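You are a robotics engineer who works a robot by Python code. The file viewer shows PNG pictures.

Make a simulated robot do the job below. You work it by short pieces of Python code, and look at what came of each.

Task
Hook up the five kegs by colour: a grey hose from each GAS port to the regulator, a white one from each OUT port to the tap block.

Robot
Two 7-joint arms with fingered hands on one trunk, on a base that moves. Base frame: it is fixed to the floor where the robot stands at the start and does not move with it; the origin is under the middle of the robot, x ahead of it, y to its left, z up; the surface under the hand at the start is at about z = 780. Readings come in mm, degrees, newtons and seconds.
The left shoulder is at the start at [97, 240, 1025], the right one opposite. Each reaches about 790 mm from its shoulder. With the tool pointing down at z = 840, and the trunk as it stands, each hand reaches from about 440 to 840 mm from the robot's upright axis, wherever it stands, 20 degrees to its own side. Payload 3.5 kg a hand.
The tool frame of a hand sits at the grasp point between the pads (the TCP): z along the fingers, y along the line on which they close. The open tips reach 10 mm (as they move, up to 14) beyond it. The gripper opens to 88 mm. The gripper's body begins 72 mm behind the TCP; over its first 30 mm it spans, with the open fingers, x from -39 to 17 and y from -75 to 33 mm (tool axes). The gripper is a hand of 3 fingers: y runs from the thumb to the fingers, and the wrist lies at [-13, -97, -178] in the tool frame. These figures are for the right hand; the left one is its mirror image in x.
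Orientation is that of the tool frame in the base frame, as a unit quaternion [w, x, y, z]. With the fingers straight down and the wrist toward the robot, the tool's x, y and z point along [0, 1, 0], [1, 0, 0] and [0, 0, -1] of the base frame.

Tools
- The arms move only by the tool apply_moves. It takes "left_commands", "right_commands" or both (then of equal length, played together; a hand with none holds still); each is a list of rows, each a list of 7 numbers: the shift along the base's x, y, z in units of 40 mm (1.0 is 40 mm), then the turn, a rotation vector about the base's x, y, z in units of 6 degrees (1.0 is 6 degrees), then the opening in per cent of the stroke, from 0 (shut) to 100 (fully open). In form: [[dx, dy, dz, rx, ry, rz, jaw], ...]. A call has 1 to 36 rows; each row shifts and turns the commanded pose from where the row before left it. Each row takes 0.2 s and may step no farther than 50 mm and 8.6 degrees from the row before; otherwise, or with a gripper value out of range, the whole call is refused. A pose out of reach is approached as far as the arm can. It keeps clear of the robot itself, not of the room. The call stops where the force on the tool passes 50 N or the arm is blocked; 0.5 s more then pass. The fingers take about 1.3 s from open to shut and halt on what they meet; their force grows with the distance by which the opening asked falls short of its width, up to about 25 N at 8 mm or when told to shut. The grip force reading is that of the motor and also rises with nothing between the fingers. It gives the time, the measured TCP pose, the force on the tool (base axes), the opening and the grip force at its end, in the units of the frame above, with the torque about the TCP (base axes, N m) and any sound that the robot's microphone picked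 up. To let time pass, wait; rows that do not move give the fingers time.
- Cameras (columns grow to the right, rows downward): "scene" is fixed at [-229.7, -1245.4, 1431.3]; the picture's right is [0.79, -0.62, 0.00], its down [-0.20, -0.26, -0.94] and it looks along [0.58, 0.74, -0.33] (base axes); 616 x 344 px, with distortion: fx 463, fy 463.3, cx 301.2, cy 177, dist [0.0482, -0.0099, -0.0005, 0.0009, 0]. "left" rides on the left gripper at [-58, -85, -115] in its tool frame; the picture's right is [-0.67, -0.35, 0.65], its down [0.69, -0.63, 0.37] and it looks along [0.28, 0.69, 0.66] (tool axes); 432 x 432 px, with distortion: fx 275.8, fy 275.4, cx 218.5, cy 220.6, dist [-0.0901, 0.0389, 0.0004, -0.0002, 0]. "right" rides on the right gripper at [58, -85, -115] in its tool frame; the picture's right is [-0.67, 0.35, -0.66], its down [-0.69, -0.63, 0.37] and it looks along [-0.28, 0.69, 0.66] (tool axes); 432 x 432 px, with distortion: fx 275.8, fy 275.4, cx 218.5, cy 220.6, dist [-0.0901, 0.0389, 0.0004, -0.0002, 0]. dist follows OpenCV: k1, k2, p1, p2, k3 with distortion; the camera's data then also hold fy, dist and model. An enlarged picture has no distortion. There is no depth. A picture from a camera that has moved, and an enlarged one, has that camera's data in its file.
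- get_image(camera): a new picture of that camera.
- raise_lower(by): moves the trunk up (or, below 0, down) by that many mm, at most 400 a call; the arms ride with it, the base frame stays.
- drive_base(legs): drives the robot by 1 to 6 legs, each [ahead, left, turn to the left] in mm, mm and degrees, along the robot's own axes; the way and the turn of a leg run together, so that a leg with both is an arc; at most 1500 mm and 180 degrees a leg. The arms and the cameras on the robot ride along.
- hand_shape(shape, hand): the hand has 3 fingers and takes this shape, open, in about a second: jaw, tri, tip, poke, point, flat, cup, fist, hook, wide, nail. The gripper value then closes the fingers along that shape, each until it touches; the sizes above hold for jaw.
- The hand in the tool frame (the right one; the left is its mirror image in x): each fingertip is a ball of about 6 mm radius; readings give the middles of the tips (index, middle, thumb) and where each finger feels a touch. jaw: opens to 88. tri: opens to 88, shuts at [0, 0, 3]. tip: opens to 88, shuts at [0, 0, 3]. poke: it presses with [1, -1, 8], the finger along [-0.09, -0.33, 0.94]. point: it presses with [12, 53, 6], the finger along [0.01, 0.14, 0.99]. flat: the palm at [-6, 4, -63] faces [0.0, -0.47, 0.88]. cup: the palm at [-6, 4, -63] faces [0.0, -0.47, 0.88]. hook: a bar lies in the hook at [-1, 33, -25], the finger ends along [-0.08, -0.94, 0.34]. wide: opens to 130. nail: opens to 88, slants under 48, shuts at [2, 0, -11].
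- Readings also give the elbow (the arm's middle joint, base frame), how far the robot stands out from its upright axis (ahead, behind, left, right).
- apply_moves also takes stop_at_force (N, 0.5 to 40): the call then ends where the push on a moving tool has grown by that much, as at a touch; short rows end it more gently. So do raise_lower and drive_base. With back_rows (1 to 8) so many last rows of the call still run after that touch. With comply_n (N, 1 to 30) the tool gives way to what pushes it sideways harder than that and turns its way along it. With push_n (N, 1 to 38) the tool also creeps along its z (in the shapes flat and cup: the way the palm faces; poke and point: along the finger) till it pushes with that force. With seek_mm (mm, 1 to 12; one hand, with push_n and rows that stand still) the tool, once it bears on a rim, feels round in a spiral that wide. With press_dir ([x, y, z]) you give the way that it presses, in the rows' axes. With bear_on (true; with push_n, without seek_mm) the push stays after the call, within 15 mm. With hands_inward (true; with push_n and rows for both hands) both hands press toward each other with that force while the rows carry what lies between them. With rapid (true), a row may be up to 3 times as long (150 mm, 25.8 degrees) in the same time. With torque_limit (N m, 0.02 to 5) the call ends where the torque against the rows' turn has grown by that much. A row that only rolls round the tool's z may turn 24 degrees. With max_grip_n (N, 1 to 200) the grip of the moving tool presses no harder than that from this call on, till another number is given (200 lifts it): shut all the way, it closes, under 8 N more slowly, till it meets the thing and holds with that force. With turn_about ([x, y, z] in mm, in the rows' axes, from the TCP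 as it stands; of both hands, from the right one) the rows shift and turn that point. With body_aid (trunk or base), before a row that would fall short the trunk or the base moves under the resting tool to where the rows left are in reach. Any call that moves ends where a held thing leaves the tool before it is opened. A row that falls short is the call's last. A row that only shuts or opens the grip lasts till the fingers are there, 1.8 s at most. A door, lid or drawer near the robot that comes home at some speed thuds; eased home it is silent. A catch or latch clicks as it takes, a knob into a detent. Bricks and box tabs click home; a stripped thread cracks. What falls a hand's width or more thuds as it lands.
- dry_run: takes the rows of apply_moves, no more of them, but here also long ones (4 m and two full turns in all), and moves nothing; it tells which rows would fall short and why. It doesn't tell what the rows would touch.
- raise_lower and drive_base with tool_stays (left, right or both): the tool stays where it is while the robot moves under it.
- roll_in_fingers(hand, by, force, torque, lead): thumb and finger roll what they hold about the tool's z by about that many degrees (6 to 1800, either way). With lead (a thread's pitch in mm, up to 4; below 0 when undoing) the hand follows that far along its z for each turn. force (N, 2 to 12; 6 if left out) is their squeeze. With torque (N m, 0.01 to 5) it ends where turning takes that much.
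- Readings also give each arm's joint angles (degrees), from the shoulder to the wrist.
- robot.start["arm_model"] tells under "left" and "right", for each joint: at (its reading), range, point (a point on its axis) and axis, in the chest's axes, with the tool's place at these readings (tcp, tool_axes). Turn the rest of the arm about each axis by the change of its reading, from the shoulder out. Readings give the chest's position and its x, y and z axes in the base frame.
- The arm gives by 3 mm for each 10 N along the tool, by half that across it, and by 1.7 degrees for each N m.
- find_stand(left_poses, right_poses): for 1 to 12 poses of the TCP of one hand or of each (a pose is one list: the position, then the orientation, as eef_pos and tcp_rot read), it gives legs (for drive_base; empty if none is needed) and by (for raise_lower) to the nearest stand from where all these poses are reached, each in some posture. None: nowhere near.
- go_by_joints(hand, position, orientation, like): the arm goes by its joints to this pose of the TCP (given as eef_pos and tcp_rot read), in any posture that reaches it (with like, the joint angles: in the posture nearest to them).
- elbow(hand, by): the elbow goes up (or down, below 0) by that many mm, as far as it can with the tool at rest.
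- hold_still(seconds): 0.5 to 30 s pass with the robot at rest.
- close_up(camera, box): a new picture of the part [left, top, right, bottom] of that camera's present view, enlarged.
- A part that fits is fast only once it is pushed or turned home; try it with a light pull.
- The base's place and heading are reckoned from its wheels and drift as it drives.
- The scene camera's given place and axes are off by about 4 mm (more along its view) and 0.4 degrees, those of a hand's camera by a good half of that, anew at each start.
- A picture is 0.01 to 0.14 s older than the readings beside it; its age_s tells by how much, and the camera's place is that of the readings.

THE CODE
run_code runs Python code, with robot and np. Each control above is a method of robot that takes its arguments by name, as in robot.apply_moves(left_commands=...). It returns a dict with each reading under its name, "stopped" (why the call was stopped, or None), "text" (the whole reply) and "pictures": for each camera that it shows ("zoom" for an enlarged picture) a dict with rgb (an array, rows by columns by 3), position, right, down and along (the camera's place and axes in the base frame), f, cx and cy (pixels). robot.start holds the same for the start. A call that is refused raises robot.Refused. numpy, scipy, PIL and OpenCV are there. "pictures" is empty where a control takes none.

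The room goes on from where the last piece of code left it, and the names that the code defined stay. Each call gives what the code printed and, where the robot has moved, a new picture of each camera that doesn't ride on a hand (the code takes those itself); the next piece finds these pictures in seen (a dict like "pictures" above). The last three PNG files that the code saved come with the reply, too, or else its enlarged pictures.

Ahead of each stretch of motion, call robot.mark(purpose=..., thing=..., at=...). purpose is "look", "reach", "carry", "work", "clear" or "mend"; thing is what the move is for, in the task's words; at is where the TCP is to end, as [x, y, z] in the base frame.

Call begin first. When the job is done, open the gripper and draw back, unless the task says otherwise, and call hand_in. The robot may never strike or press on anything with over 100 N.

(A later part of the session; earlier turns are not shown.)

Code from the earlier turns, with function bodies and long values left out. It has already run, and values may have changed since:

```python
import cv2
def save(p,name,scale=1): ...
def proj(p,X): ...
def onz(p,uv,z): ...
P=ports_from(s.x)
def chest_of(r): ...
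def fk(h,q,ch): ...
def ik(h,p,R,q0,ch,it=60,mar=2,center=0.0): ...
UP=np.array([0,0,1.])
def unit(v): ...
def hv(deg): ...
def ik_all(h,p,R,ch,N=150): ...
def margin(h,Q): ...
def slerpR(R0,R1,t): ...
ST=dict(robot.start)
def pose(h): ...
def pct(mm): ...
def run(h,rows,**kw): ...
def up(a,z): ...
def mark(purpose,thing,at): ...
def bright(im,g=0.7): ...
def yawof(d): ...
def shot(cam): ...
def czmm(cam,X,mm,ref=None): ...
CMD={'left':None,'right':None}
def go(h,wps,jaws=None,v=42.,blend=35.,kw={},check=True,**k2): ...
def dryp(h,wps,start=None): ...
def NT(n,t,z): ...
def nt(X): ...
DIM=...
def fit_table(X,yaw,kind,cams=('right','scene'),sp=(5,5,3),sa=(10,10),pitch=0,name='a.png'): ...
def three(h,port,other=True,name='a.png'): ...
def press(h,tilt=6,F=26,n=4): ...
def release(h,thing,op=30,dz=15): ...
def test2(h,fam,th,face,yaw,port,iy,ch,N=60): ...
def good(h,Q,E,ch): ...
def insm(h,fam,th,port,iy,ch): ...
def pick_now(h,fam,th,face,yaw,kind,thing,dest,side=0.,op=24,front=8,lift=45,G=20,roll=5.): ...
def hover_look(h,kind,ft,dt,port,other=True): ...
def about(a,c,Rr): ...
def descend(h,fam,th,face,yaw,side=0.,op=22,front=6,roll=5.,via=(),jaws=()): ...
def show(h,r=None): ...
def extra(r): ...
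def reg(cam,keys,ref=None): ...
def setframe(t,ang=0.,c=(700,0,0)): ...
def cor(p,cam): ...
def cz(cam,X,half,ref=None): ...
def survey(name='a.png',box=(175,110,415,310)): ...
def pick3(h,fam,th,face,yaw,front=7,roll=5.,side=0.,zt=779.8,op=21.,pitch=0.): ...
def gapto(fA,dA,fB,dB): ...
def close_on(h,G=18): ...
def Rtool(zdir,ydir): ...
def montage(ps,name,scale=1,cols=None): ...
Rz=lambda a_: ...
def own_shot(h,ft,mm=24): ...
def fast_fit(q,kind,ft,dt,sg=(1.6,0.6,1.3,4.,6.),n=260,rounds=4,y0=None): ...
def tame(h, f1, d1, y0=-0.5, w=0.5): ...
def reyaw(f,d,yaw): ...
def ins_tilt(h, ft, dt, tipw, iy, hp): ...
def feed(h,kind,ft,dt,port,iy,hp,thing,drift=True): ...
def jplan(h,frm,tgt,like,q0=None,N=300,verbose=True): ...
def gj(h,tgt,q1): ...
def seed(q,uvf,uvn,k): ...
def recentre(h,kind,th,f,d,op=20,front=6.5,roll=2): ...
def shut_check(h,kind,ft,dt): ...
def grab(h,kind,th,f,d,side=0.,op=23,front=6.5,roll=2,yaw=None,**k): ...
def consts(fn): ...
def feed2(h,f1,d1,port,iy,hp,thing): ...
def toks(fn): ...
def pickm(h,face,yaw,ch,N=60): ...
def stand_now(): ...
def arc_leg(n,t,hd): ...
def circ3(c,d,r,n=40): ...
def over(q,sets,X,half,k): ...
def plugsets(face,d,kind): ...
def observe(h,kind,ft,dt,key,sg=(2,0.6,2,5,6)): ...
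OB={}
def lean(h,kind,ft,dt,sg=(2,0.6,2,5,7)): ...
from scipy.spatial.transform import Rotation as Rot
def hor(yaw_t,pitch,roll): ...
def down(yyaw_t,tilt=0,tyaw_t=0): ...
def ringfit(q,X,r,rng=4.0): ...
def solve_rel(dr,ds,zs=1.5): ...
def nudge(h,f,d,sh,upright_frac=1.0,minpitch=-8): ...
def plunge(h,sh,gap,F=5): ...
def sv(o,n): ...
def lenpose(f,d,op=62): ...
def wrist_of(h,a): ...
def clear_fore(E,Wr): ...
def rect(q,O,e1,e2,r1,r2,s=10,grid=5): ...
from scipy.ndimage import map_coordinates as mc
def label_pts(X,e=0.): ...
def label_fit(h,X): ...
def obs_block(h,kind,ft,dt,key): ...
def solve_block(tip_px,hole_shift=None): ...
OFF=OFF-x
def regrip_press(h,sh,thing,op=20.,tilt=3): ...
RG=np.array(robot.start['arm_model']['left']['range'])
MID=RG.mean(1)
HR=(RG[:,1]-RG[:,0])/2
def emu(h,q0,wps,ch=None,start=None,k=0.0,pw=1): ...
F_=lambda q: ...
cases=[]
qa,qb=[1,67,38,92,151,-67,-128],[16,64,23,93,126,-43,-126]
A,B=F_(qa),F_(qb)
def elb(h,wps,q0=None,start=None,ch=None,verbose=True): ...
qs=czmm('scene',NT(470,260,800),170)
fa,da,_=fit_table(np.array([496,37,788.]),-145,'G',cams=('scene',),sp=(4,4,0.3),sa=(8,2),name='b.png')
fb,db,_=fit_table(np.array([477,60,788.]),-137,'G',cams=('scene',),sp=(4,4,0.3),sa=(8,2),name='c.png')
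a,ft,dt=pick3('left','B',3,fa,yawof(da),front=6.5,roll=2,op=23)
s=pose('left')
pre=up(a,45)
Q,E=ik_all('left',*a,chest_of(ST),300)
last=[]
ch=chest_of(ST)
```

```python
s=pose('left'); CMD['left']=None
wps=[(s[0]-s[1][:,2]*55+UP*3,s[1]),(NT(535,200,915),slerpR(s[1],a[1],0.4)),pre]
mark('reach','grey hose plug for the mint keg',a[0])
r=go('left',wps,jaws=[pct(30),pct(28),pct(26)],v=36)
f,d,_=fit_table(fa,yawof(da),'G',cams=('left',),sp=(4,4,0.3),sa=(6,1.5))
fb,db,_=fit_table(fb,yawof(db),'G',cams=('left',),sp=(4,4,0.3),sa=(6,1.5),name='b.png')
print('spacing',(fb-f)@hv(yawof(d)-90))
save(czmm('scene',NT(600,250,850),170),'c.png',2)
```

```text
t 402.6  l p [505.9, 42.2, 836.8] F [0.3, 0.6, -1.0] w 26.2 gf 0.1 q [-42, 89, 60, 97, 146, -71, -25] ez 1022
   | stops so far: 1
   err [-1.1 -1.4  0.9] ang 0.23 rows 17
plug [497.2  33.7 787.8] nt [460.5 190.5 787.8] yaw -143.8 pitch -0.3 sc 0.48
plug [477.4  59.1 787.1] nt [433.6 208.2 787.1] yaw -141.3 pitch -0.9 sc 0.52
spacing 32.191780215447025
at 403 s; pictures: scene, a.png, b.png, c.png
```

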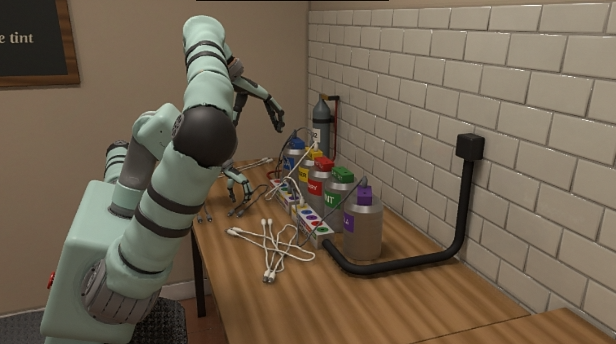

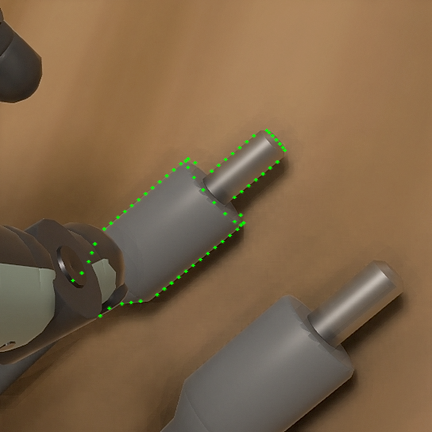

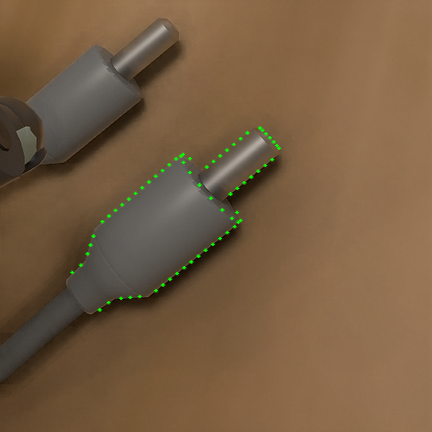

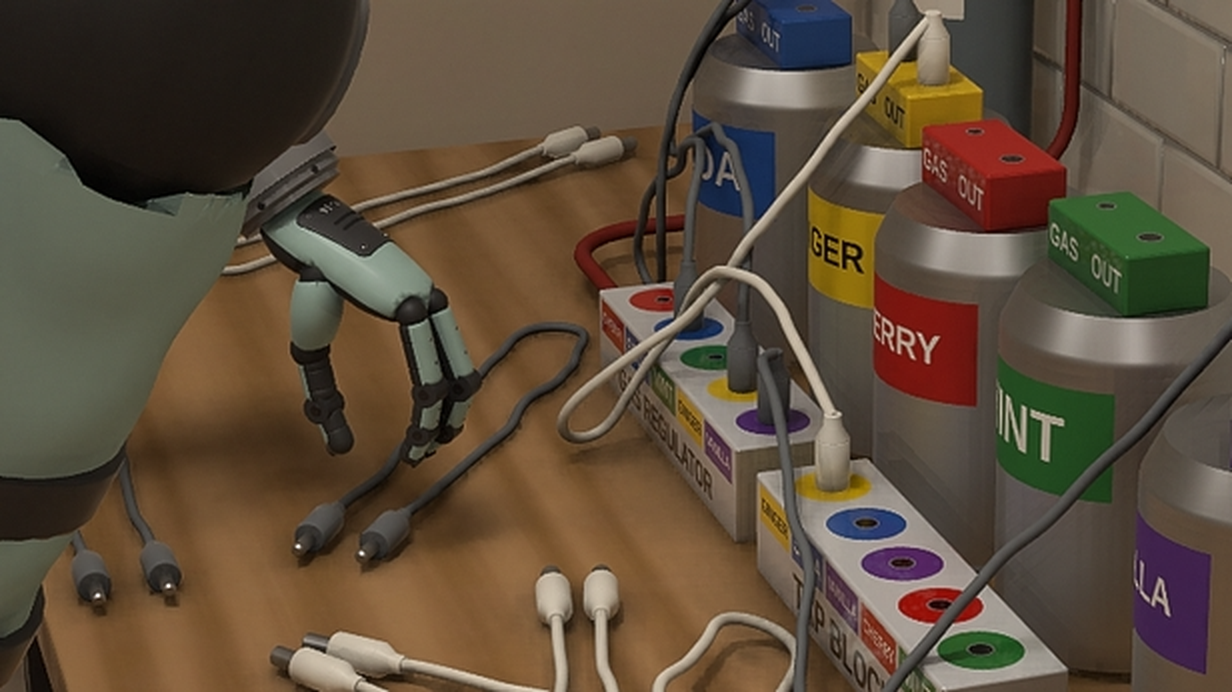

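```python
f=f-d*0.6
res=grab('left','G',3,f,d,side=1.0,op=22,front=7.0,roll=2)
print(res)
FT,DT,_=res; IY=-8
b,tau=ins_tilt('left',FT,DT,P['Gmint']+OFF+[0,0,9],IY,0); s=pose('left')
wps=[up(s,45),(NT(540,140,930),slerpR(s[1],b[1],0.5)),(NT(650,60,1030),slerpR(s[1],b[1],0.95)),b]
print(elb('left',wps+[up(b,-25)]))
```

```text
t 404.2  l p [508.7, 40.7, 793.1] F [-0.5, -0.3, 0.8] w 21.8 gf 0.1 q [-40, 89, 50, 98, 142, -61, -30] ez 1014
   | stops so far: 1
   err [0.2 0.8 0.8] ang 0.33 rows 4
t 405.0  l p [509.8, 40.0, 790.5] F [0.1, 0.1, 0.2] w 21.8 gf 0.1 q [-40, 90, 50, 98, 142, -60, -31] ez 1011
   | left_touch: [-, -, [-2.8, -19.5, 9.1]]
   | stops so far: 1
   above nominal -0.3 xy [1.3 0.1]
t 405.7  l p [509.8, 40.3, 790.9] F [0.4, 0.8, 3.0] w 10.5 gf 2.9 q [-40, 90, 50, 98, 142, -60, -31] ez 1011
   | left_touch: [[-4.9, 6.2, 2.4], [9.0, 5.0, 2.5], [-2.2, -14.4, 6.9]]
   | stops so far: 1
t 406.0  l p [509.7, 40.5, 790.3] F [0.1, 1.3, 2.0] w 12.7 gf 6.2 q [-40, 90, 50, 98, 142, -60, -31] ez 1011
   | left_touch: [[-4.8, 5.5, 3.1], [8.5, 6.0, 2.1], [-1.4, -10.9, 5.5]]
   | stops so far: 1
inhand [-14.4  -0.    2.6] yaw 2.7 pitch 3.6 z0 1.7 y0 -0.7 sc 0.226 [0.77]
grip ok
(array([-14.3,   0.1,   2.7]), array([-1. ,  0. ,  0.1]), True)
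  end [ 57.  68.  -9.  93.  80. -35. -80.] elbow [323. 181. 898.] min clear 118 min ez 898 err 0.2 margin 22
  end [-64. 130.  79.  84.  86.   9. -73.] elbow [ 299.  176. 1065.] min clear 202 min ez 968 err 0.7 margin 2
  end [-64. 130.  79.  84.  86.   9. -73.] elbow [ 299.  176. 1065.] min clear 202 min ez 956 err 0.8 margin 2
  end [-64. 130.  79.  84.  86.   9. -73.] elbow [ 299.  176. 1065.] min clear 202 min ez 985 err 0.7 margin 2
118.3562974729548
at 406 s; pictures: scene, a.png
```

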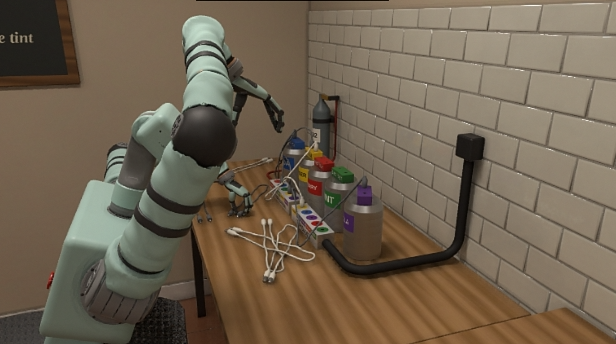

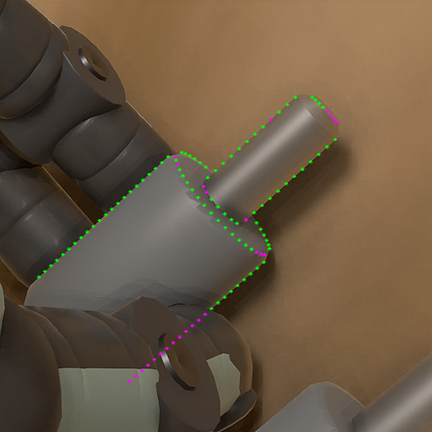

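```python
mark('carry','grey hose plug to mint GAS port',b[0])
r=go('left',wps,kw=dict(max_grip_n=15))
f2,d1=observe('left','G',FT,DT,'Gmint')
hr,sc=ringfit(OB['q'],P['Gmint'],3.2); hr2,sc1=ringfit(OB['q'],P['Omint'],4.75); hs,sc2=ringfit(OB['qs'],P['Gmint'],3.2); print(hr*6,sc,hr2*6,sc1,hs*8,sc2)
```

```text
t 410.5  l p [728.2, -218.1, 1012.0] F [0.6, -0.2, 0.0] w 10.7 gf 15.2 q [-64, 129, 85, 84, 54, 2, -38] ez 1070
   | left_touch: [[-5.0, 5.6, 1.4], [9.7, 5.0, 1.7], [-0.2, -9.5, 3.1]]
   | stops so far: 1
   err [ 0.4 -1.  -0.7] ang 0.72 rows 18
inhand [-11.7   1.2   2.2] yaw 5.3 pitch -3.1 z0 2.9 y0 0.1 sc 0.219 [0.69]
dir [-0.134, -0.033, -0.99] tip-P [-2.2 -5.8 10. ] pitch 4.2
  tip px [414.0, 348.0] hole px [329.0, 514.0]
  tip px [1087.0, 328.0] hole px [1087.0, 481.0]
[-46.1 -58.1] -1.6413631 [-19.2   4.8] 38.343266 [-15.2  -2.4] 8.899758
at 412 s; pictures: scene, a.png, b.png
```

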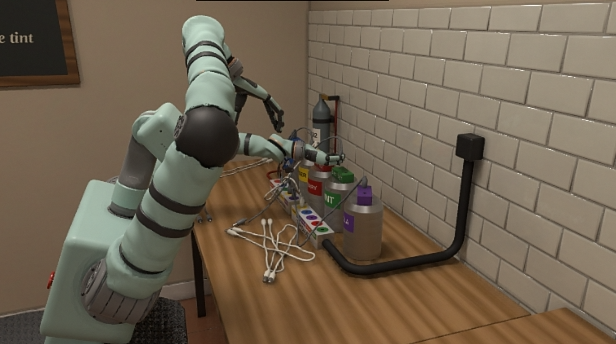

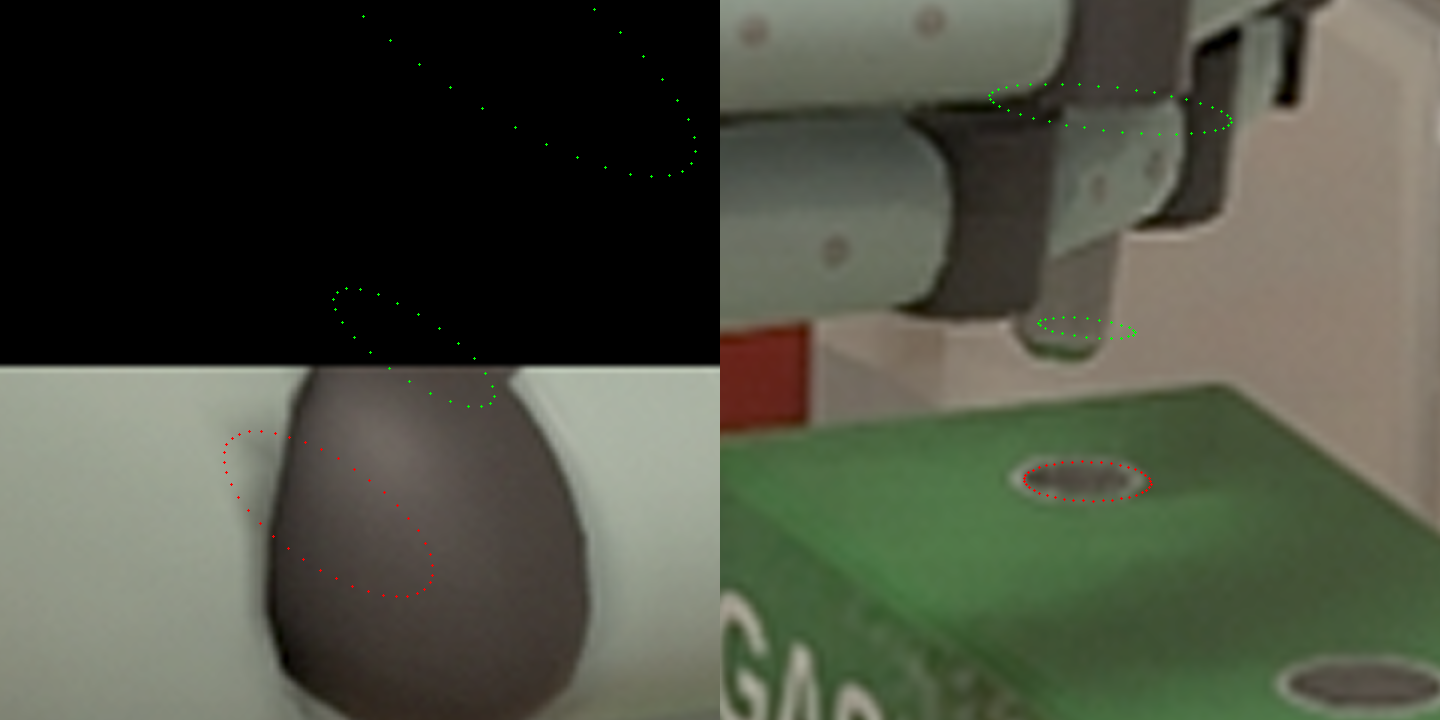

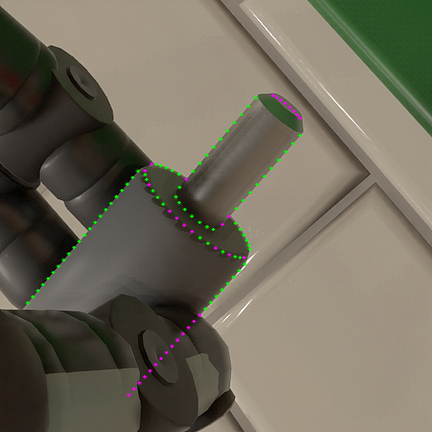

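```python
G,O=P['Gvanilla'],P['Ovanilla']; e1=unit(O-G); e2=np.cross(UP,e1); C=(G+O)/2
qr=czmm('right',C,60); hr,sc=ringfit(qr,O,4.75); dX=onz(qr,proj(qr,O[None])[0]+hr,O[2])-O; print(dX,np.linalg.norm(O-G))
i1=rect(qr,C+dX,e1,e2,(-55,55),(-35,35),7)
G,O=P['Gmint']+OFF,P['Omint']+OFF; e1=unit(O-G); e2=np.cross(UP,e1); C=(G+O)/2
ql=czmm('left',C-e2*18+[0,0,-10],62)
i2=rect(ql,C-e2*19,e1,UP,(-65,55),(-45,25),7)
sv(np.concatenate([i1,i2],1),'a.png')
```

```text
[-1.2  0.7  0. ] 46.00137333681317
at 416 s; pictures: a.png
```

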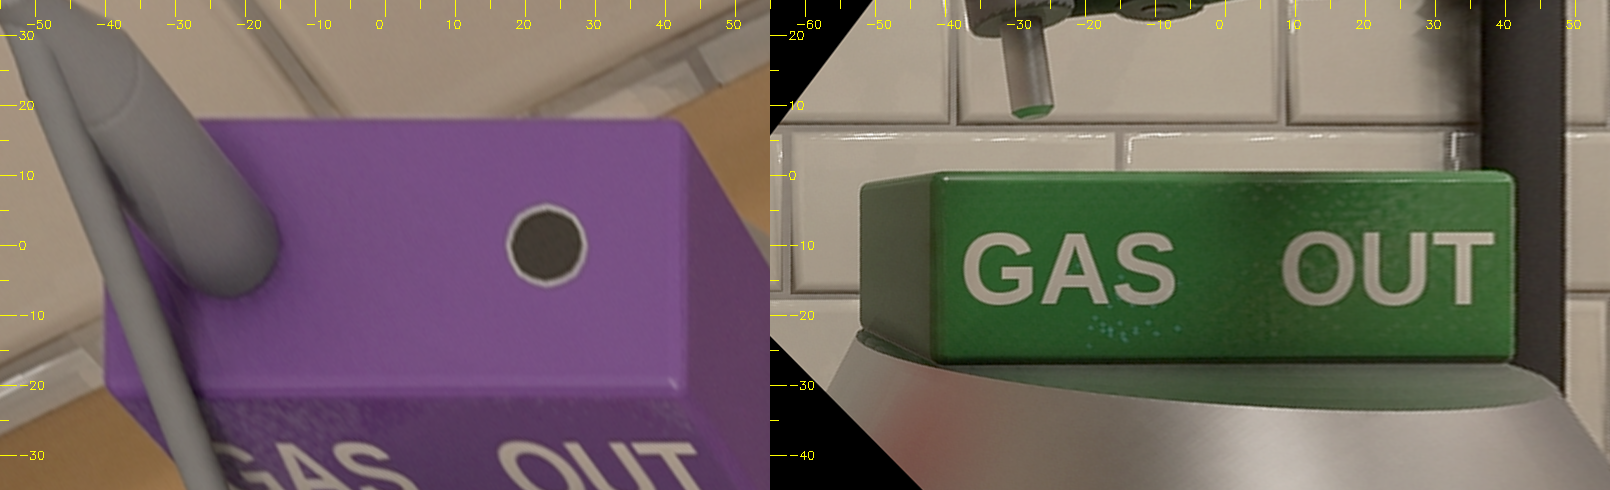

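```python
def head_fit(h,key,off):
    G,O=P['G'+key[1:]]+off,P['O'+key[1:]]+off; e1=unit(O-G); e2=np.cross(UP,e1); C=(G+O)/2; X=P[key]+off
    q=czmm(h,C-e2*18+[0,0,-10],62); cam=np.array(q['position']); g=np.asarray(q['rgb']).astype(np.float32); b=cv2.GaussianBlur(g,(0,0),0.7)
    u=unit(np.r_[np.cross(UP,X-cam)[:2],0]); rc=2.0
    def pts(sh,e):
        out=[]
        cs=[C+sh+e1*sx*(42-rc)+e2*sy*(19.7-rc) for sx in(-1,1) for sy in (-1,1)]
        lat=[(c-cam)@u/np.linalg.norm((c-cam)[:2]) for c in cs]
        for c,sg in ((cs[int(np.argmax(lat))],1),(cs[int(np.argmin(lat))],-1)):
            uu=unit(np.r_[np.cross(UP,c-cam)[:2],0]); out+=[c+uu*sg*(rc+e)+UP*z for z in np.linspace(-4,-22,12)]
        out+=[C+sh-e2*(19.7-rc)+e1*a+UP*(e) for a in np.linspace(-36,36,14)]
        return np.array(out)
    def score(du,dz,sl):
        sh=u*du+UP*dz; i=proj(q,pts(sh,-0.4))[sl]; o=proj(q,pts(sh,0.4))[sl]
        dif=sum(abs(mc(b[...,c],[o[:,1],o[:,0]],order=1,mode='nearest')-mc(b[...,c],[i[:,1],i[:,0]],order=1,mode='nearest')) for c in range(3))
        return np.clip(dif,0,70).mean()
    D=np.arange(-6,6,0.15); sl=[score(x,0,slice(0,12)) for x in D]; sr=[score(x,0,slice(12,24)) for x in D]
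    dl,dr=D[np.argmax(sl)],D[np.argmax(sr)]; w=0.72 if key[0]=='G' else 0.3; du=w*dl+(1-w)*dr
    Z=np.arange(-3,3,0.15); dz=Z[np.argmax([score(du,z,slice(24,None)) for z in Z])]
    print('head: left %.1f (%.0f) right %.1f (%.0f) -> %.1f dz %.1f'%(dl,max(sl),dr,max(sr),du,dz))
    return u,du,dz,over(q,[(pts(u*du+UP*dz,0),(0,255,0))],C-e2*18+[0,0,-10],215,1)
def obs_block(h,kind,ft,dt,key):
    f2,d1,dw=lean(h,kind,ft,dt,sg=(2,0.6,1.5,4,6)); p,R=pose(h); face=p+R@f2; X=P[key]
    u,du,dz,im=label_fit(h,X+OFF) if key[0] in 'RT' else head_fit(h,key,OFF)
    tip=face+15.6*dw-X-OFF; print('tip-port model',tip.round(1),'pitch %.1f'%np.degrees(np.arcsin(-R[2,2])))
    qs=czmm('scene',X+[0,0,8],12); k=8; hf=45
    J=np.array([proj(qs,(X+e)[None])[0]-proj(qs,X[None])[0] for e in np.eye(3)]).T*k
    uv0=proj(qs,(X+[0,0,8])[None])[0]; x0,y0=int(uv0[0]-hf),int(uv0[1]-hf); g=lambda Y:((proj(qs,Y[None])[0]-[x0,y0])*k+(k-1)/2)
    print('scene: tip px',g(face-OFF+dw*14.8).round(),'hole px',g(X).round())
    OB.update(u=u,du=du,dz=dz,tip=tip,Js=J,tpx=g(face-OFF+dw*14.8),hpx=g(X),f=f2,d=d1,qs=qs)
    sets=plugsets(face-OFF,dw,kind)+[(circ3(X,UP,DIM[kind]['r']+1.0),(255,0,0))]
    big=over(qs,sets,X+[0,0,8],hf,k); side=np.concatenate([cv2.resize(np.asarray(OB['im']).astype(np.uint8),(360,360)),cv2.resize(im,(360,360))],0)
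    sv(np.concatenate([big,side],1),'a.png'); return f2,d1
def solve_block(tip_px,hole_px):
    hs=np.asarray(hole_px)-OB['hpx']
    A=np.r_[OB['Js']/12,[OB['u']*1.5],[[0,0,1.0]]]; y=np.r_[(np.asarray(tip_px)-OB['tpx']-hs)/12,-OB['du']*1.5,-OB['dz']]
    x=np.linalg.lstsq(A,y,rcond=None)[0]; print('resid',x.round(1),'fit err',(A@x-y).round(1),'tip-hole',(OB['tip']+x).round(1)); return x,OB['tip']+x
f2,d1=obs_block('left','G',f2,d1,'Gmint')
x,e=solve_block([1062-720,343],[1080-720,480])
mark('work','grey hose plug into mint GAS port',pose('left')[0]+[2,2,-22])
r=nudge('left',f2,d1,[-e[0],-e[1],4.0-e[2]],minpitch=-3); OFF=OFF-x; print(OFF)
f2,d1=obs_block('left','G',f2,d1,'Gmint')
```

```text
inhand [-12.6   1.9   2.1] yaw 8.1 pitch -2.6 z0 2.7 y0 0.1 sc 0.232 [0.77]
dir [-0.131, -0.081, -0.988]
head: left 0.2 (67) right -5.7 (70) -> -1.5 dz 0.6
tip-port model [-2.9 -3.7 10.1] pitch 4.2
scene: tip px [378. 346.] hole px [367. 481.]
resid [-0.3  2.4 -0.5] fit err [-0.   0.1  0.   0.1] tip-hole [-3.3 -1.3  9.6]
t 423.2  l p [726.9, -219.0, 1007.1] F [0.4, -0.5, 0.4] w 11.1 gf 15.2 q [-66, 130, 83, 86, 103, 8, -99] ez 1067
   | left_touch: [[-6.4, 6.9, 2.7], [8.6, 6.1, 2.6], [1.7, -7.7, 1.9]]
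   | stops so far: 1
[ 0.9 -5.8 -0.5]
inhand [-12.6   0.7   2.1] yaw 3.9 pitch -3.4 z0 2.8 y0 -0.2 sc 0.210 [0.68]
dir [0.002, 0.077, -0.997]
head: left 2.3 (70) right 0.0 (70) -> 1.6 dz -0.5
tip-port model [-0.5  2.3  4.9] pitch -3.0
scene: tip px [341. 392.] hole px [367. 481.]
at 423 s; pictures: scene, a.png
```

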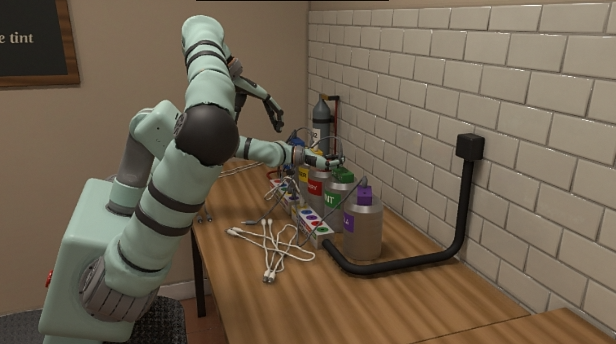

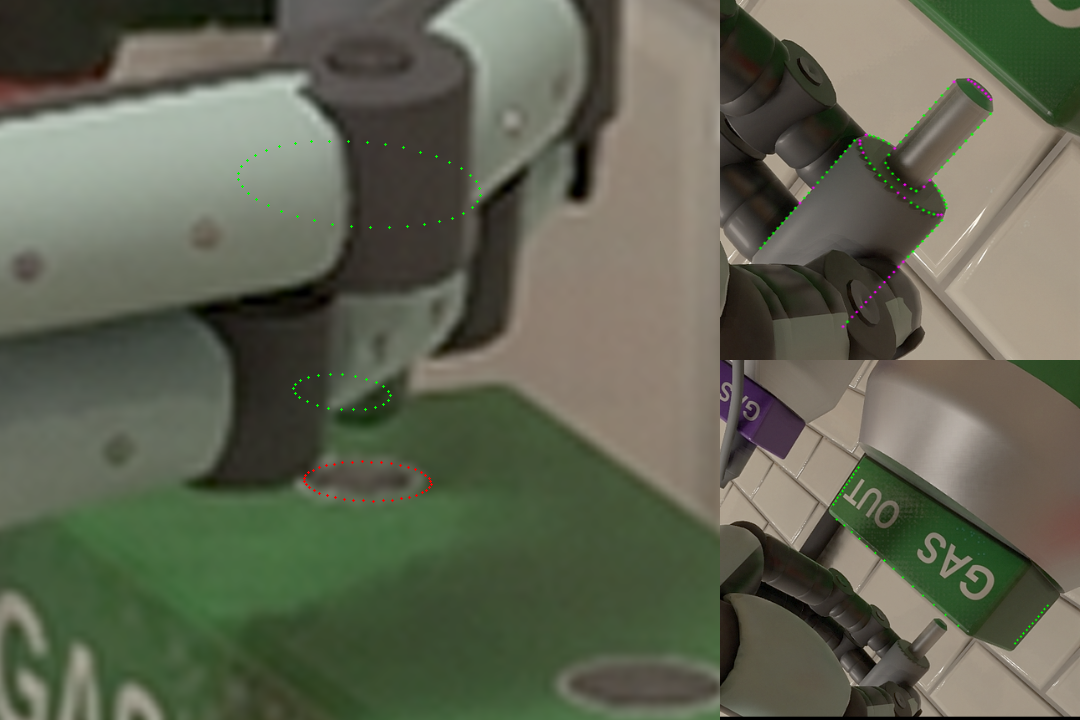

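```python
src_clip=260
def head_fit(h,key,off):
    G,O=P['G'+key[1:]]+off,P['O'+key[1:]]+off; e1=unit(O-G); e2=np.cross(UP,e1); C=(G+O)/2; X=P[key]+off
    q=czmm(h,C-e2*18+[0,0,-10],62); cam=np.array(q['position']); g=np.asarray(q['rgb']).astype(np.float32)
    col={'vanilla':(2,1),'mint':(1,0),'cherry':(0,1),'ginger':(0,2),'soda':(2,0)}[key[1:]]
    b=cv2.GaussianBlur((g[...,col[0]]-g[...,col[1]])/(g.max(-1)+25),(0,0),0.7)
    u=unit(np.r_[np.cross(UP,X-cam)[:2],0]); rc=2.0
    def pts(sh,e):
        out=[]; cs=[C+sh+e1*sx*(42-rc)+e2*sy*(19.7-rc) for sx in(-1,1) for sy in (-1,1)]
        lat=[(c-cam)@u/np.linalg.norm((c-cam)[:2]) for c in cs]
        for c,sg in ((cs[int(np.argmax(lat))],1),(cs[int(np.argmin(lat))],-1)):
            uu=unit(np.r_[np.cross(UP,c-cam)[:2],0]); out+=[c+uu*sg*(rc+e)+UP*z for z in np.linspace(-4,-22,12)]
        out+=[C+sh-e2*(19.7-rc)+e1*a+UP*(e) for a in np.linspace(-36,36,14)]
        return np.array(out)
    def score(du,dz,sl):
        sh=u*du+UP*dz; i=proj(q,pts(sh,-0.4))[sl]; o=proj(q,pts(sh,0.4))[sl]
        return np.median(mc(b,[i[:,1],i[:,0]],order=1,mode='nearest')-mc(b,[o[:,1],o[:,0]],order=1,mode='nearest'))
    D=np.arange(-6,6,0.2); sl=[score(x,0,slice(0,12)) for x in D]; sr=[score(x,0,slice(12,24)) for x in D]
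    dl,dr=D[np.argmax(sl)],D[np.argmax(sr)]; w=0.72 if key[0]=='G' else 0.3; du=w*dl+(1-w)*dr
    Z=np.arange(-3,3,0.2); dz=Z[np.argmax([score(du,z,slice(24,None)) for z in Z])]
    print('head: left %.1f (%.2f) right %.1f (%.2f) -> %.1f dz %.1f'%(dl,max(sl),dr,max(sr),du,dz))
    return u,du,dz,over(q,[(pts(u*du+UP*dz,0),(0,255,0))],C-e2*18+[0,0,-10],215,1)
u,du,dz,im=head_fit('left','Gmint',OFF); OB.update(u=u,du=du,dz=dz)
x,e=solve_block([360,405],[360,480]); sv(im,'b.png')
if np.linalg.norm(e[:2])<2.5:
    d=plunge('left',[-e[0],-e[1]],e[2],F=6)
    if d>6:
        sn=press('left',tilt=8); print('snap',sn)
        if sn: release('left','grey hose plug in mint GAS')
three('left',P['Gmint'],other=False)
```

```text
head: left 2.4 (0.08) right 1.0 (0.23) -> 2.0 dz -0.2
resid [-0.2 -2.8 -0.1] fit err [ 0.  -0.2 -0.1 -0.3] tip-hole [-0.6 -0.4  4.9]
t 424.8 stopped in row 6 (left hand): the force on the tool changed by as much as was asked; the commanded pose now lies on the row's line, as far along as the tool got l p [728.4, -216.9, 994.9] F [-0.2, 0.2, -1.9] w 11.5 gf 15.2 q [-61, 130, 76, 86, 103, 12, -98] ez 1069
   | left_touch: [[-6.1, 6.3, 2.9], [8.1, 4.9, 2.7], [-0.5, -8.2, 1.7]]
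   | stops so far: 1
depth 7.3
t 426.5  l p [726.8, -219.5, 986.6] F [3.4, -0.3, 24.9] w 7.1 gf 24.6 q [-55, 131, 68, 84, 77, 7, -62] ez 1079
   | left_touch: [[-5.5, 4.9, 2.2], [8.8, 3.9, 3.4], [4.7, -11.1, 1.9]]
   | stops so far: 1
[[-6.5, 8.3, 2.9], [8.9, 7.4, 2.8], [4.9, -13.1, 2.2]]
snap False
at 427 s; pictures: scene, b.png, a.png
```

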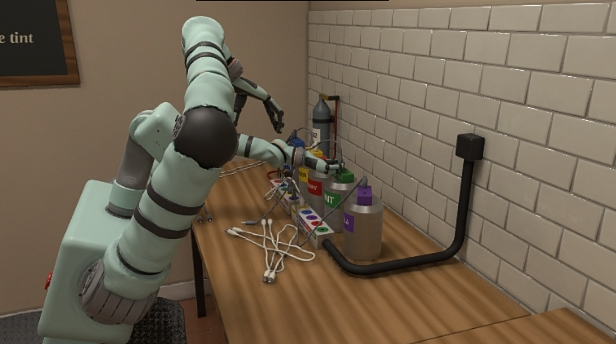

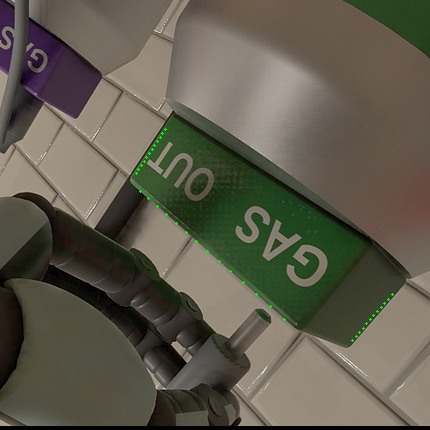

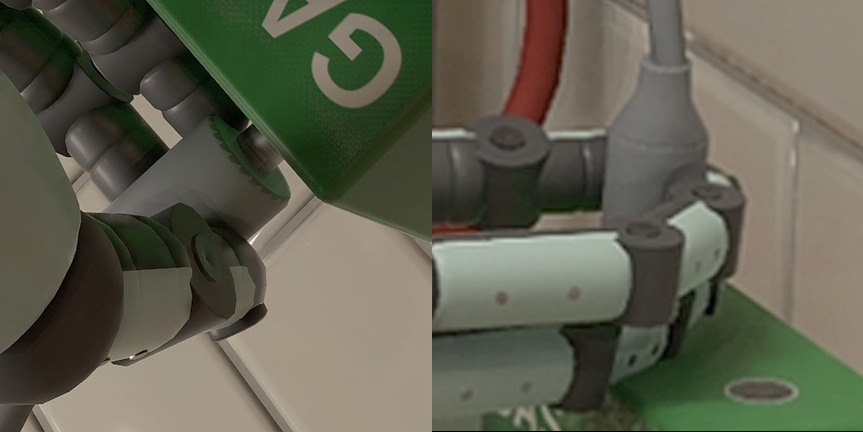

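```python
qq=own_shot('left',np.array([-6,-2,3.])); f1,d1,im,sc,inl=fast_fit(qq,'G',np.array([-6.,-2,3]),unit(np.array([-1,0.0,0.08])),sg=(2.5,1.5,2,5,6))
p,R=pose('left'); print('face',p+R@f1-P['Gmint'],'dir',R@d1); montage([im],'b.png')
hole=P['Gmint']+np.array([1.1,-3.0,-0.4])
tgt=hole+[0,0,21]-R@np.array([0,-0.3,2.4]); sh=tgt-p; print(sh)
sn=regrip_press('left',sh+[0,0,5],'grey hose plug into mint GAS port',tilt=3) if False else None
```

```text
inhand [-4.8 -2.1  2.9] yaw 2.4 pitch 4.4 z0 2.6 y0 -2.3 sc 0.163 [0.53]
face [ 0.6 -3.8  7.3] dir [ 0.   0.1 -1. ]
[1.  3.2 8.7]
at 427 s; pictures: b.png
```

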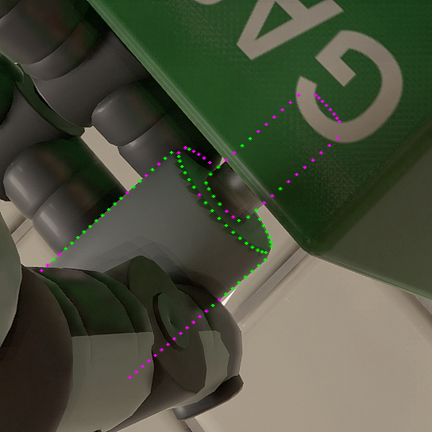

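```python
dw=R@d1; rv=np.cross(dw,-UP); R2=Rot.from_rotvec(unit(rv)*np.arcsin(np.linalg.norm(rv))).as_matrix()@R
tgt=hole+[0,0,21]-R2@np.array([0,-0.8,2.4])
mark('work','grey hose plug into mint GAS port',tgt)
run('left',[[0,0,3.5/40,0,0,0,pct(14)],[0,0,4.5/40,0,0,0,pct(21)]]); CMD['left']=None
r=go('left',[(tgt,R2)],v=20,n=2,jaws=[pct(21)],check=False)
run('left',[[0,0,0,0,0,0,0]],max_grip_n=25); CMD['left']=None
sn=press('left',tilt=3); print('snap',sn)
if sn: release('left','grey hose plug in mint GAS')
three('left',P['Gmint'],other=False)
```

```text
t 427.4  l p [726.9, -220.3, 988.3] F [-0.3, 1.9, 6.1] w 13.9 gf 0.0 q [-51, 131, 65, 85, 74, 6, -58] ez 1087
   | left_touch: [[-12.1, 22.9, -18.7], -, [6.0, -11.3, 1.9]]
   | stops so far: 1
t 428.5  l p [728.4, -213.7, 993.2] F [0.0, 0.6, -0.6] w 22.8 gf 0.1 q [-56, 130, 69, 84, 81, 11, -65] ez 1085
   | stops so far: 1
   err [ 0.6  3.1 -2.1] ang 0.34 rows 2
t 430.3  l p [728.0, -214.1, 992.8] F [0.5, -1.1, 4.0] w 7.1 gf 25.2 q [-56, 131, 69, 84, 82, 11, -65] ez 1082
   | left_touch: [[-5.8, 8.5, 3.0], [10.6, 6.5, 3.5], [-0.6, -8.1, 2.2]]
   | stops so far: 1
t 431.9  l p [727.2, -217.5, 983.2] F [6.2, 1.2, 27.3] w 6.7 gf 25.3 q [-55, 132, 66, 83, 78, 12, -59] ez 1083
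   | left_touch: [[-5.4, 7.1, 3.4], [11.4, 5.4, 2.8], [3.0, -8.7, 1.9]]
   | heard: snap
   | stops so far: 1
[[-4.0, 8.9, 3.2], [10.4, 10.5, 3.5], [3.3, -12.0, 1.6]]
snap True
t 433.0  l p [729.4, -215.1, 988.9] F [0.0, -0.2, -0.4] w 26.9 gf 0.0 q [-51, 131, 62, 84, 73, 10, -53] ez 1089
   | stops so far: 1
at 433 s; pictures: scene, a.png
```

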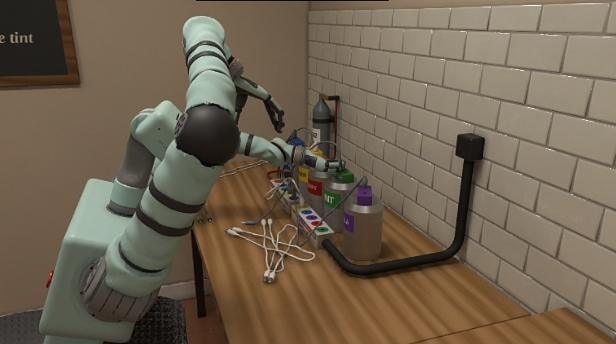

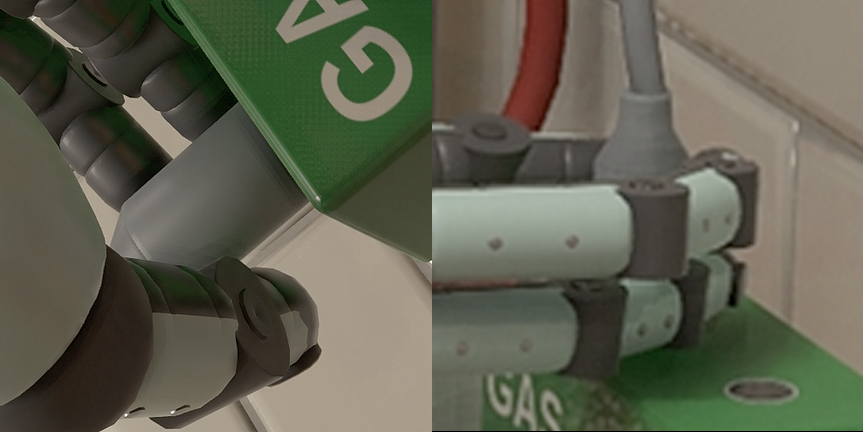

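```python
qs=czmm('scene',NT(580,170,870),220); save(qs,'a.png',2); save({'rgb':bright(shot('left')['rgb'])},'b.png',1.5); save(shot('right'),'c.png',1.5)
```

```text
at 433 s; pictures: a.png, b.png, c.png
```

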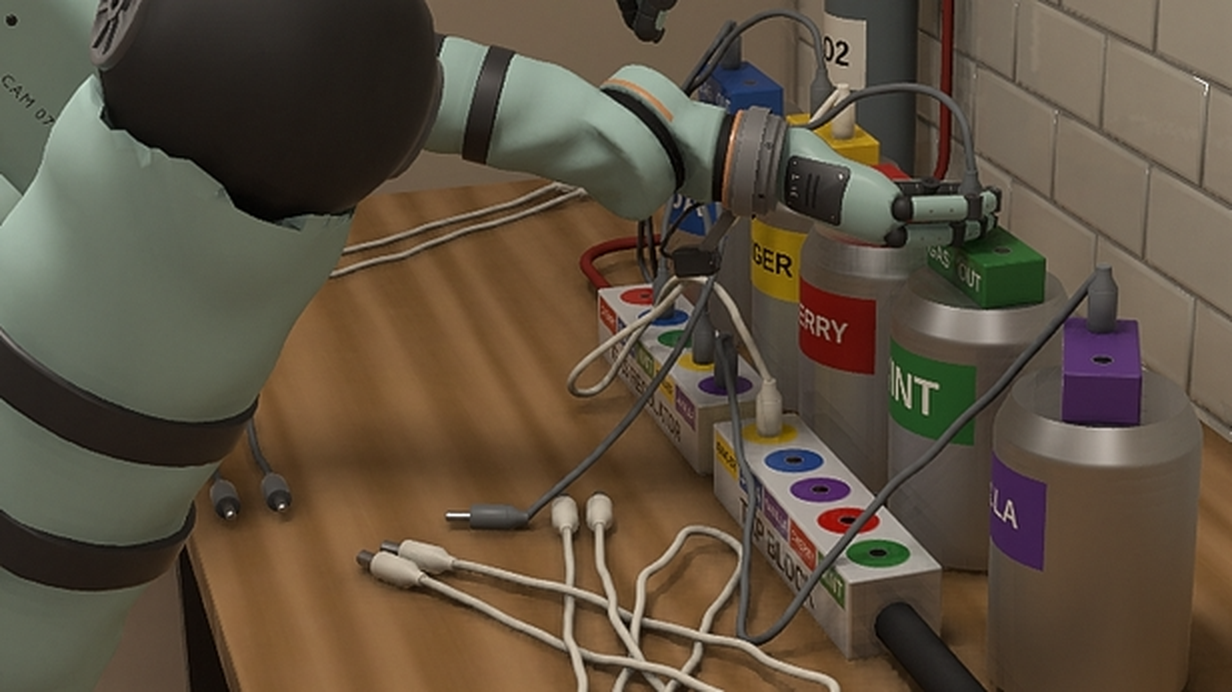

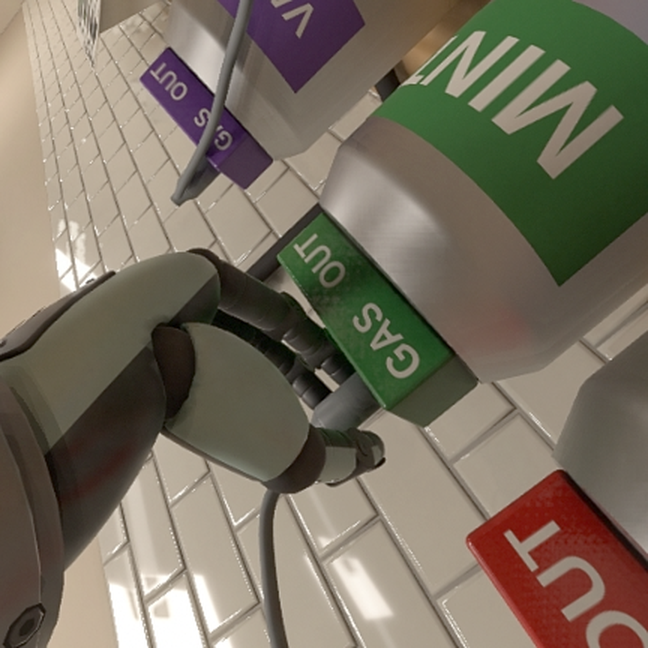

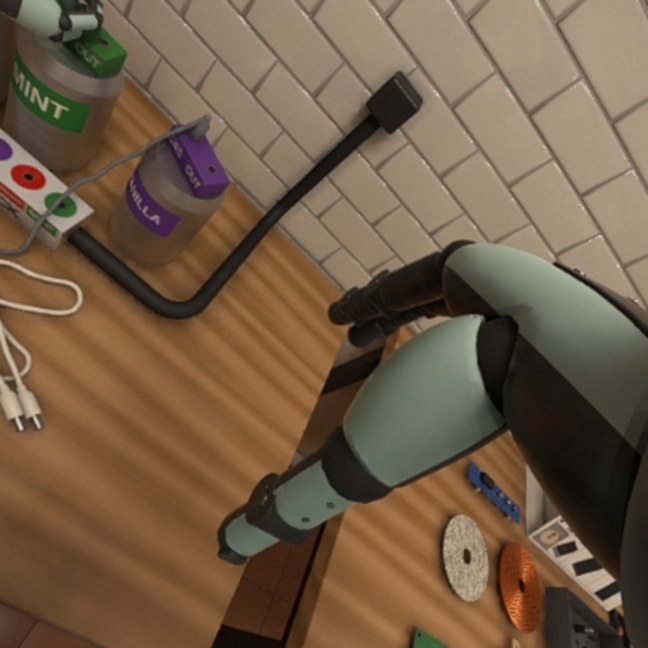

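```python
p,R=pose('left'); cam=p+R@np.array([-58,-85,-115.]); print(nt(cam),nt(wrist_of('left',(p,R))))
qs=czmm('scene',cam+[0,0,20],90); save({'rgb':bright(qs['rgb'])},'a.png',2)
ql=shot('left'); save({'rgb':bright(ql['rgb'])},'b.png',2)
# hose rays from the scene view, at assumed t values
q0=czmm('scene',NT(580,170,870),220)
for uv in [(970,150),(930,92),(870,92),(810,125),(715,280),(690,335),(640,405),(580,475),(535,512)]:
    print(uv,[nt(np.array(q0['position'])+k*(onz(q0,np.array(uv)/2,900)-np.array(q0['position']))/((nt(onz(q0,np.array(uv)/2,900))-nt(np.array(q0['position'])))[1]/(tv-nt(np.array(q0['position']))[1]))).round().tolist() for k,tv in ((1,80),(1,140),(1,200))])
print([nt(x) for x in [onz(q0,(475/2,517/2),788)]])
```

```text
[624.9  92.7 950.2] [ 571.    91.5 1029.2]
(970, 150) [[779.0, 80.0, 1007.0], [807.0, 140.0, 988.0], [834.0, 200.0, 969.0]]
(930, 92) [[752.0, 80.0, 1046.0], [778.0, 140.0, 1029.0], [804.0, 200.0, 1011.0]]
(870, 92) [[713.0, 80.0, 1050.0], [737.0, 140.0, 1032.0], [761.0, 200.0, 1015.0]]
(810, 125) [[674.0, 80.0, 1033.0], [697.0, 140.0, 1015.0], [719.0, 200.0, 997.0]]
(715, 280) [[614.0, 80.0, 941.0], [634.0, 140.0, 919.0], [653.0, 200.0, 897.0]]
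(690, 335) [[598.0, 80.0, 908.0], [617.0, 140.0, 884.0], [636.0, 200.0, 861.0]]
(640, 405) [[566.0, 80.0, 867.0], [583.0, 140.0, 841.0], [601.0, 200.0, 816.0]]
(580, 475) [[527.0, 80.0, 826.0], [543.0, 140.0, 799.0], [559.0, 200.0, 772.0]]
(535, 512) [[499.0, 80.0, 806.0], [513.0, 140.0, 778.0], [527.0, 200.0, 750.0]]
[array([470.8, 123.2, 788. ])]
at 433 s; pictures: a.png, b.png
```

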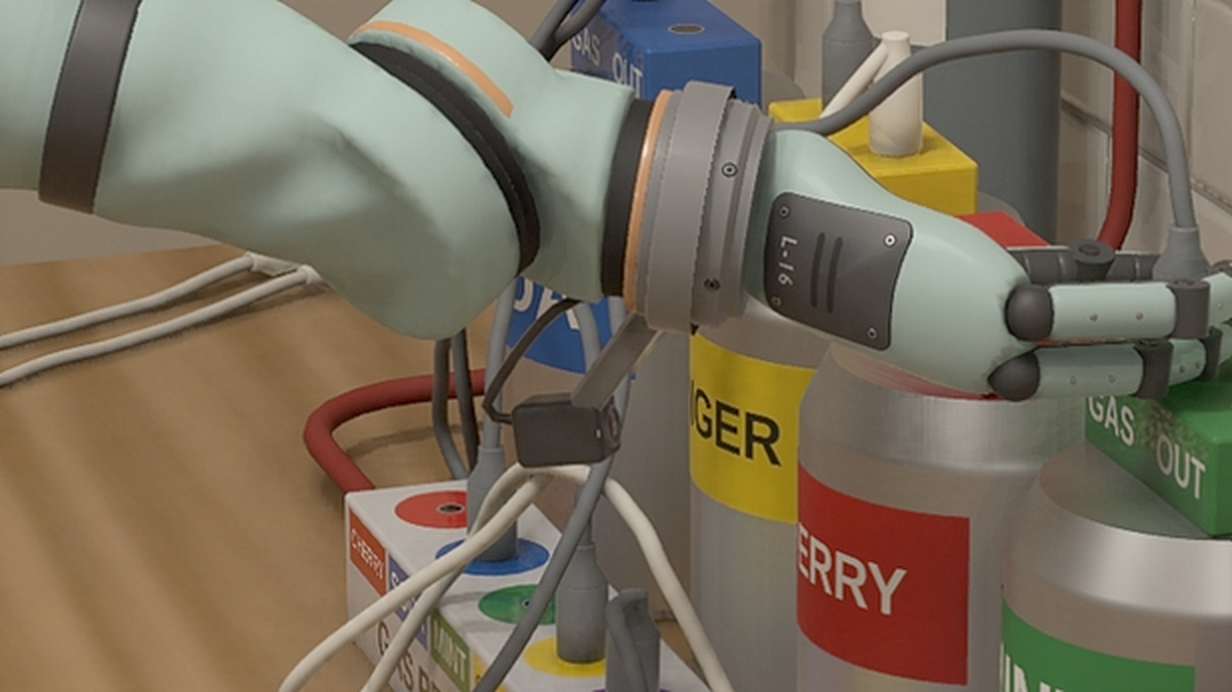

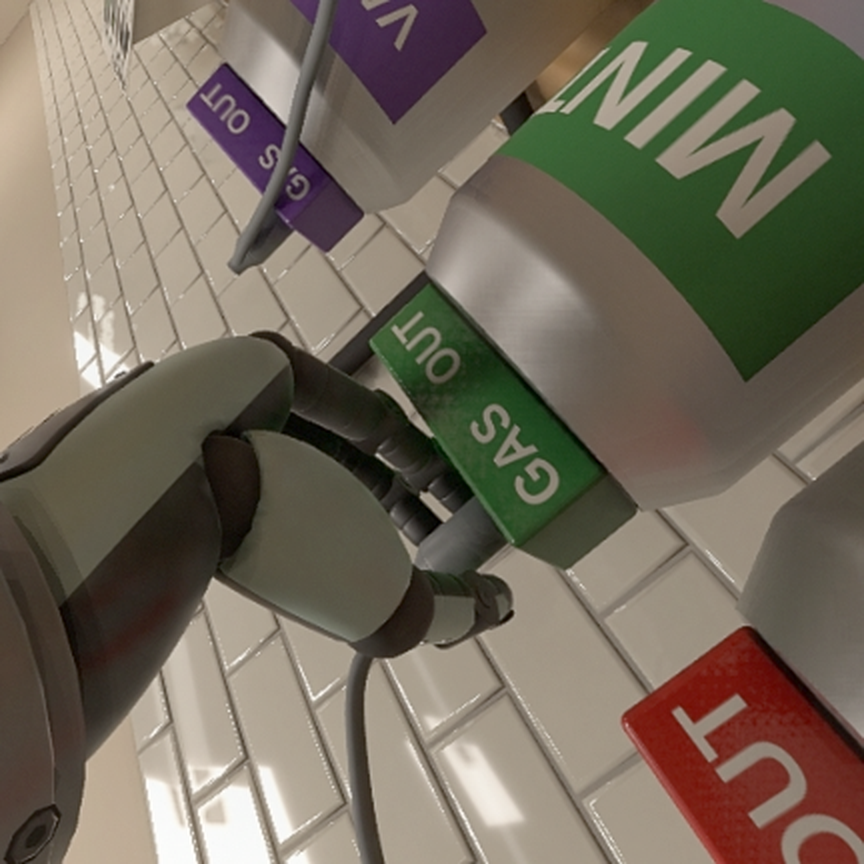

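```python
sd=seed(q0,(472,517),(527,518),2)
f,d,_=fit_table(sd[0],sd[1],'G',cams=('scene',),sp=(4,4,0.5),sa=(10,4))
a,ft,dt=pick3('left','B',4,f,yawof(d),front=6.5,roll=2,op=23)
s=pose('left'); pre=up(a,45)
wps=[(s[0]-s[1][:,2]*70+UP*5,s[1]),(NT(560,50,960),slerpR(s[1],a[1],0.45)),pre]
print(dryp('left',wps+[a])); w=elb('left',wps+[a])
b,tau=ins_tilt('left',ft,dt,P['Rmint']+[0,0,10],0,8)
if w>70:
    mark('reach','other plug of the mint grey hose',a[0])
    r=go('left',wps,jaws=[pct(28),pct(28),pct(26)])
    f,d,_=fit_table(f,yawof(d),'G',cams=('left',),sp=(5,5,0.3),sa=(10,3))
    qs=czmm('scene',NT(600,200,880),170); save(qs,'b.png',2); save({'rgb':bright(shot('left')['rgb'])},'c.png',1.5)
```

```text
plug [484.1 -31.3 787.8] nt [468.8 124.7 787.8] yaw 137.7 pitch -1.2 sc 0.54
v 42 15 every row is in reach
left fingertips at the last pose, as now bent (base frame): [[475.0, -50.0, 789.0], [487.0, -60.0, 788.0], [508.0, -25.0, 788.0]]
True
  end [  34.   82.   -4.   83.  162. -127.  -48.] elbow [242. 229. 932.] min clear 157 min ez 932 err 47.3 margin 2
  end [ 145.  103. -145.   99.  162.  -87.  -83.] elbow [ 238.  215. 1086.] min clear 172 min ez 941 err 24.6 margin 2
  end [  29.   75.    9.   84.  162. -142.  -37.] elbow [232. 225. 896.] min clear 127 min ez 896 err 45.9 margin 2
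  end [  29.   63.   20.   86.  162. -157.  -21.] elbow [233. 206. 846.] min clear 84 min ez 846 err 52.6 margin 2
DRY: left hand would fall short: row 13, 14, 15, 16 (row 13: joint 5 at its end (1 is at the shoulder); short by 7.0 mm and 2.0 degrees; another posture of the arm reaches the last pose; with body_aid the robot looks for a place from which the rows are in reach)
left fingertips at the last pose, as now bent (base frame): [[476.0, -50.0, 833.0], [487.0, -61.0, 832.0], [508.0, -25.0, 832.0]]
Traceback (most recent call last):
  File "code222", line 10, in <module>
    r=go('left',wps,jaws=[pct(28),pct(28),pct(26)])
RuntimeError: dry run failed
at 433 s; pictures: scene, a.png
```

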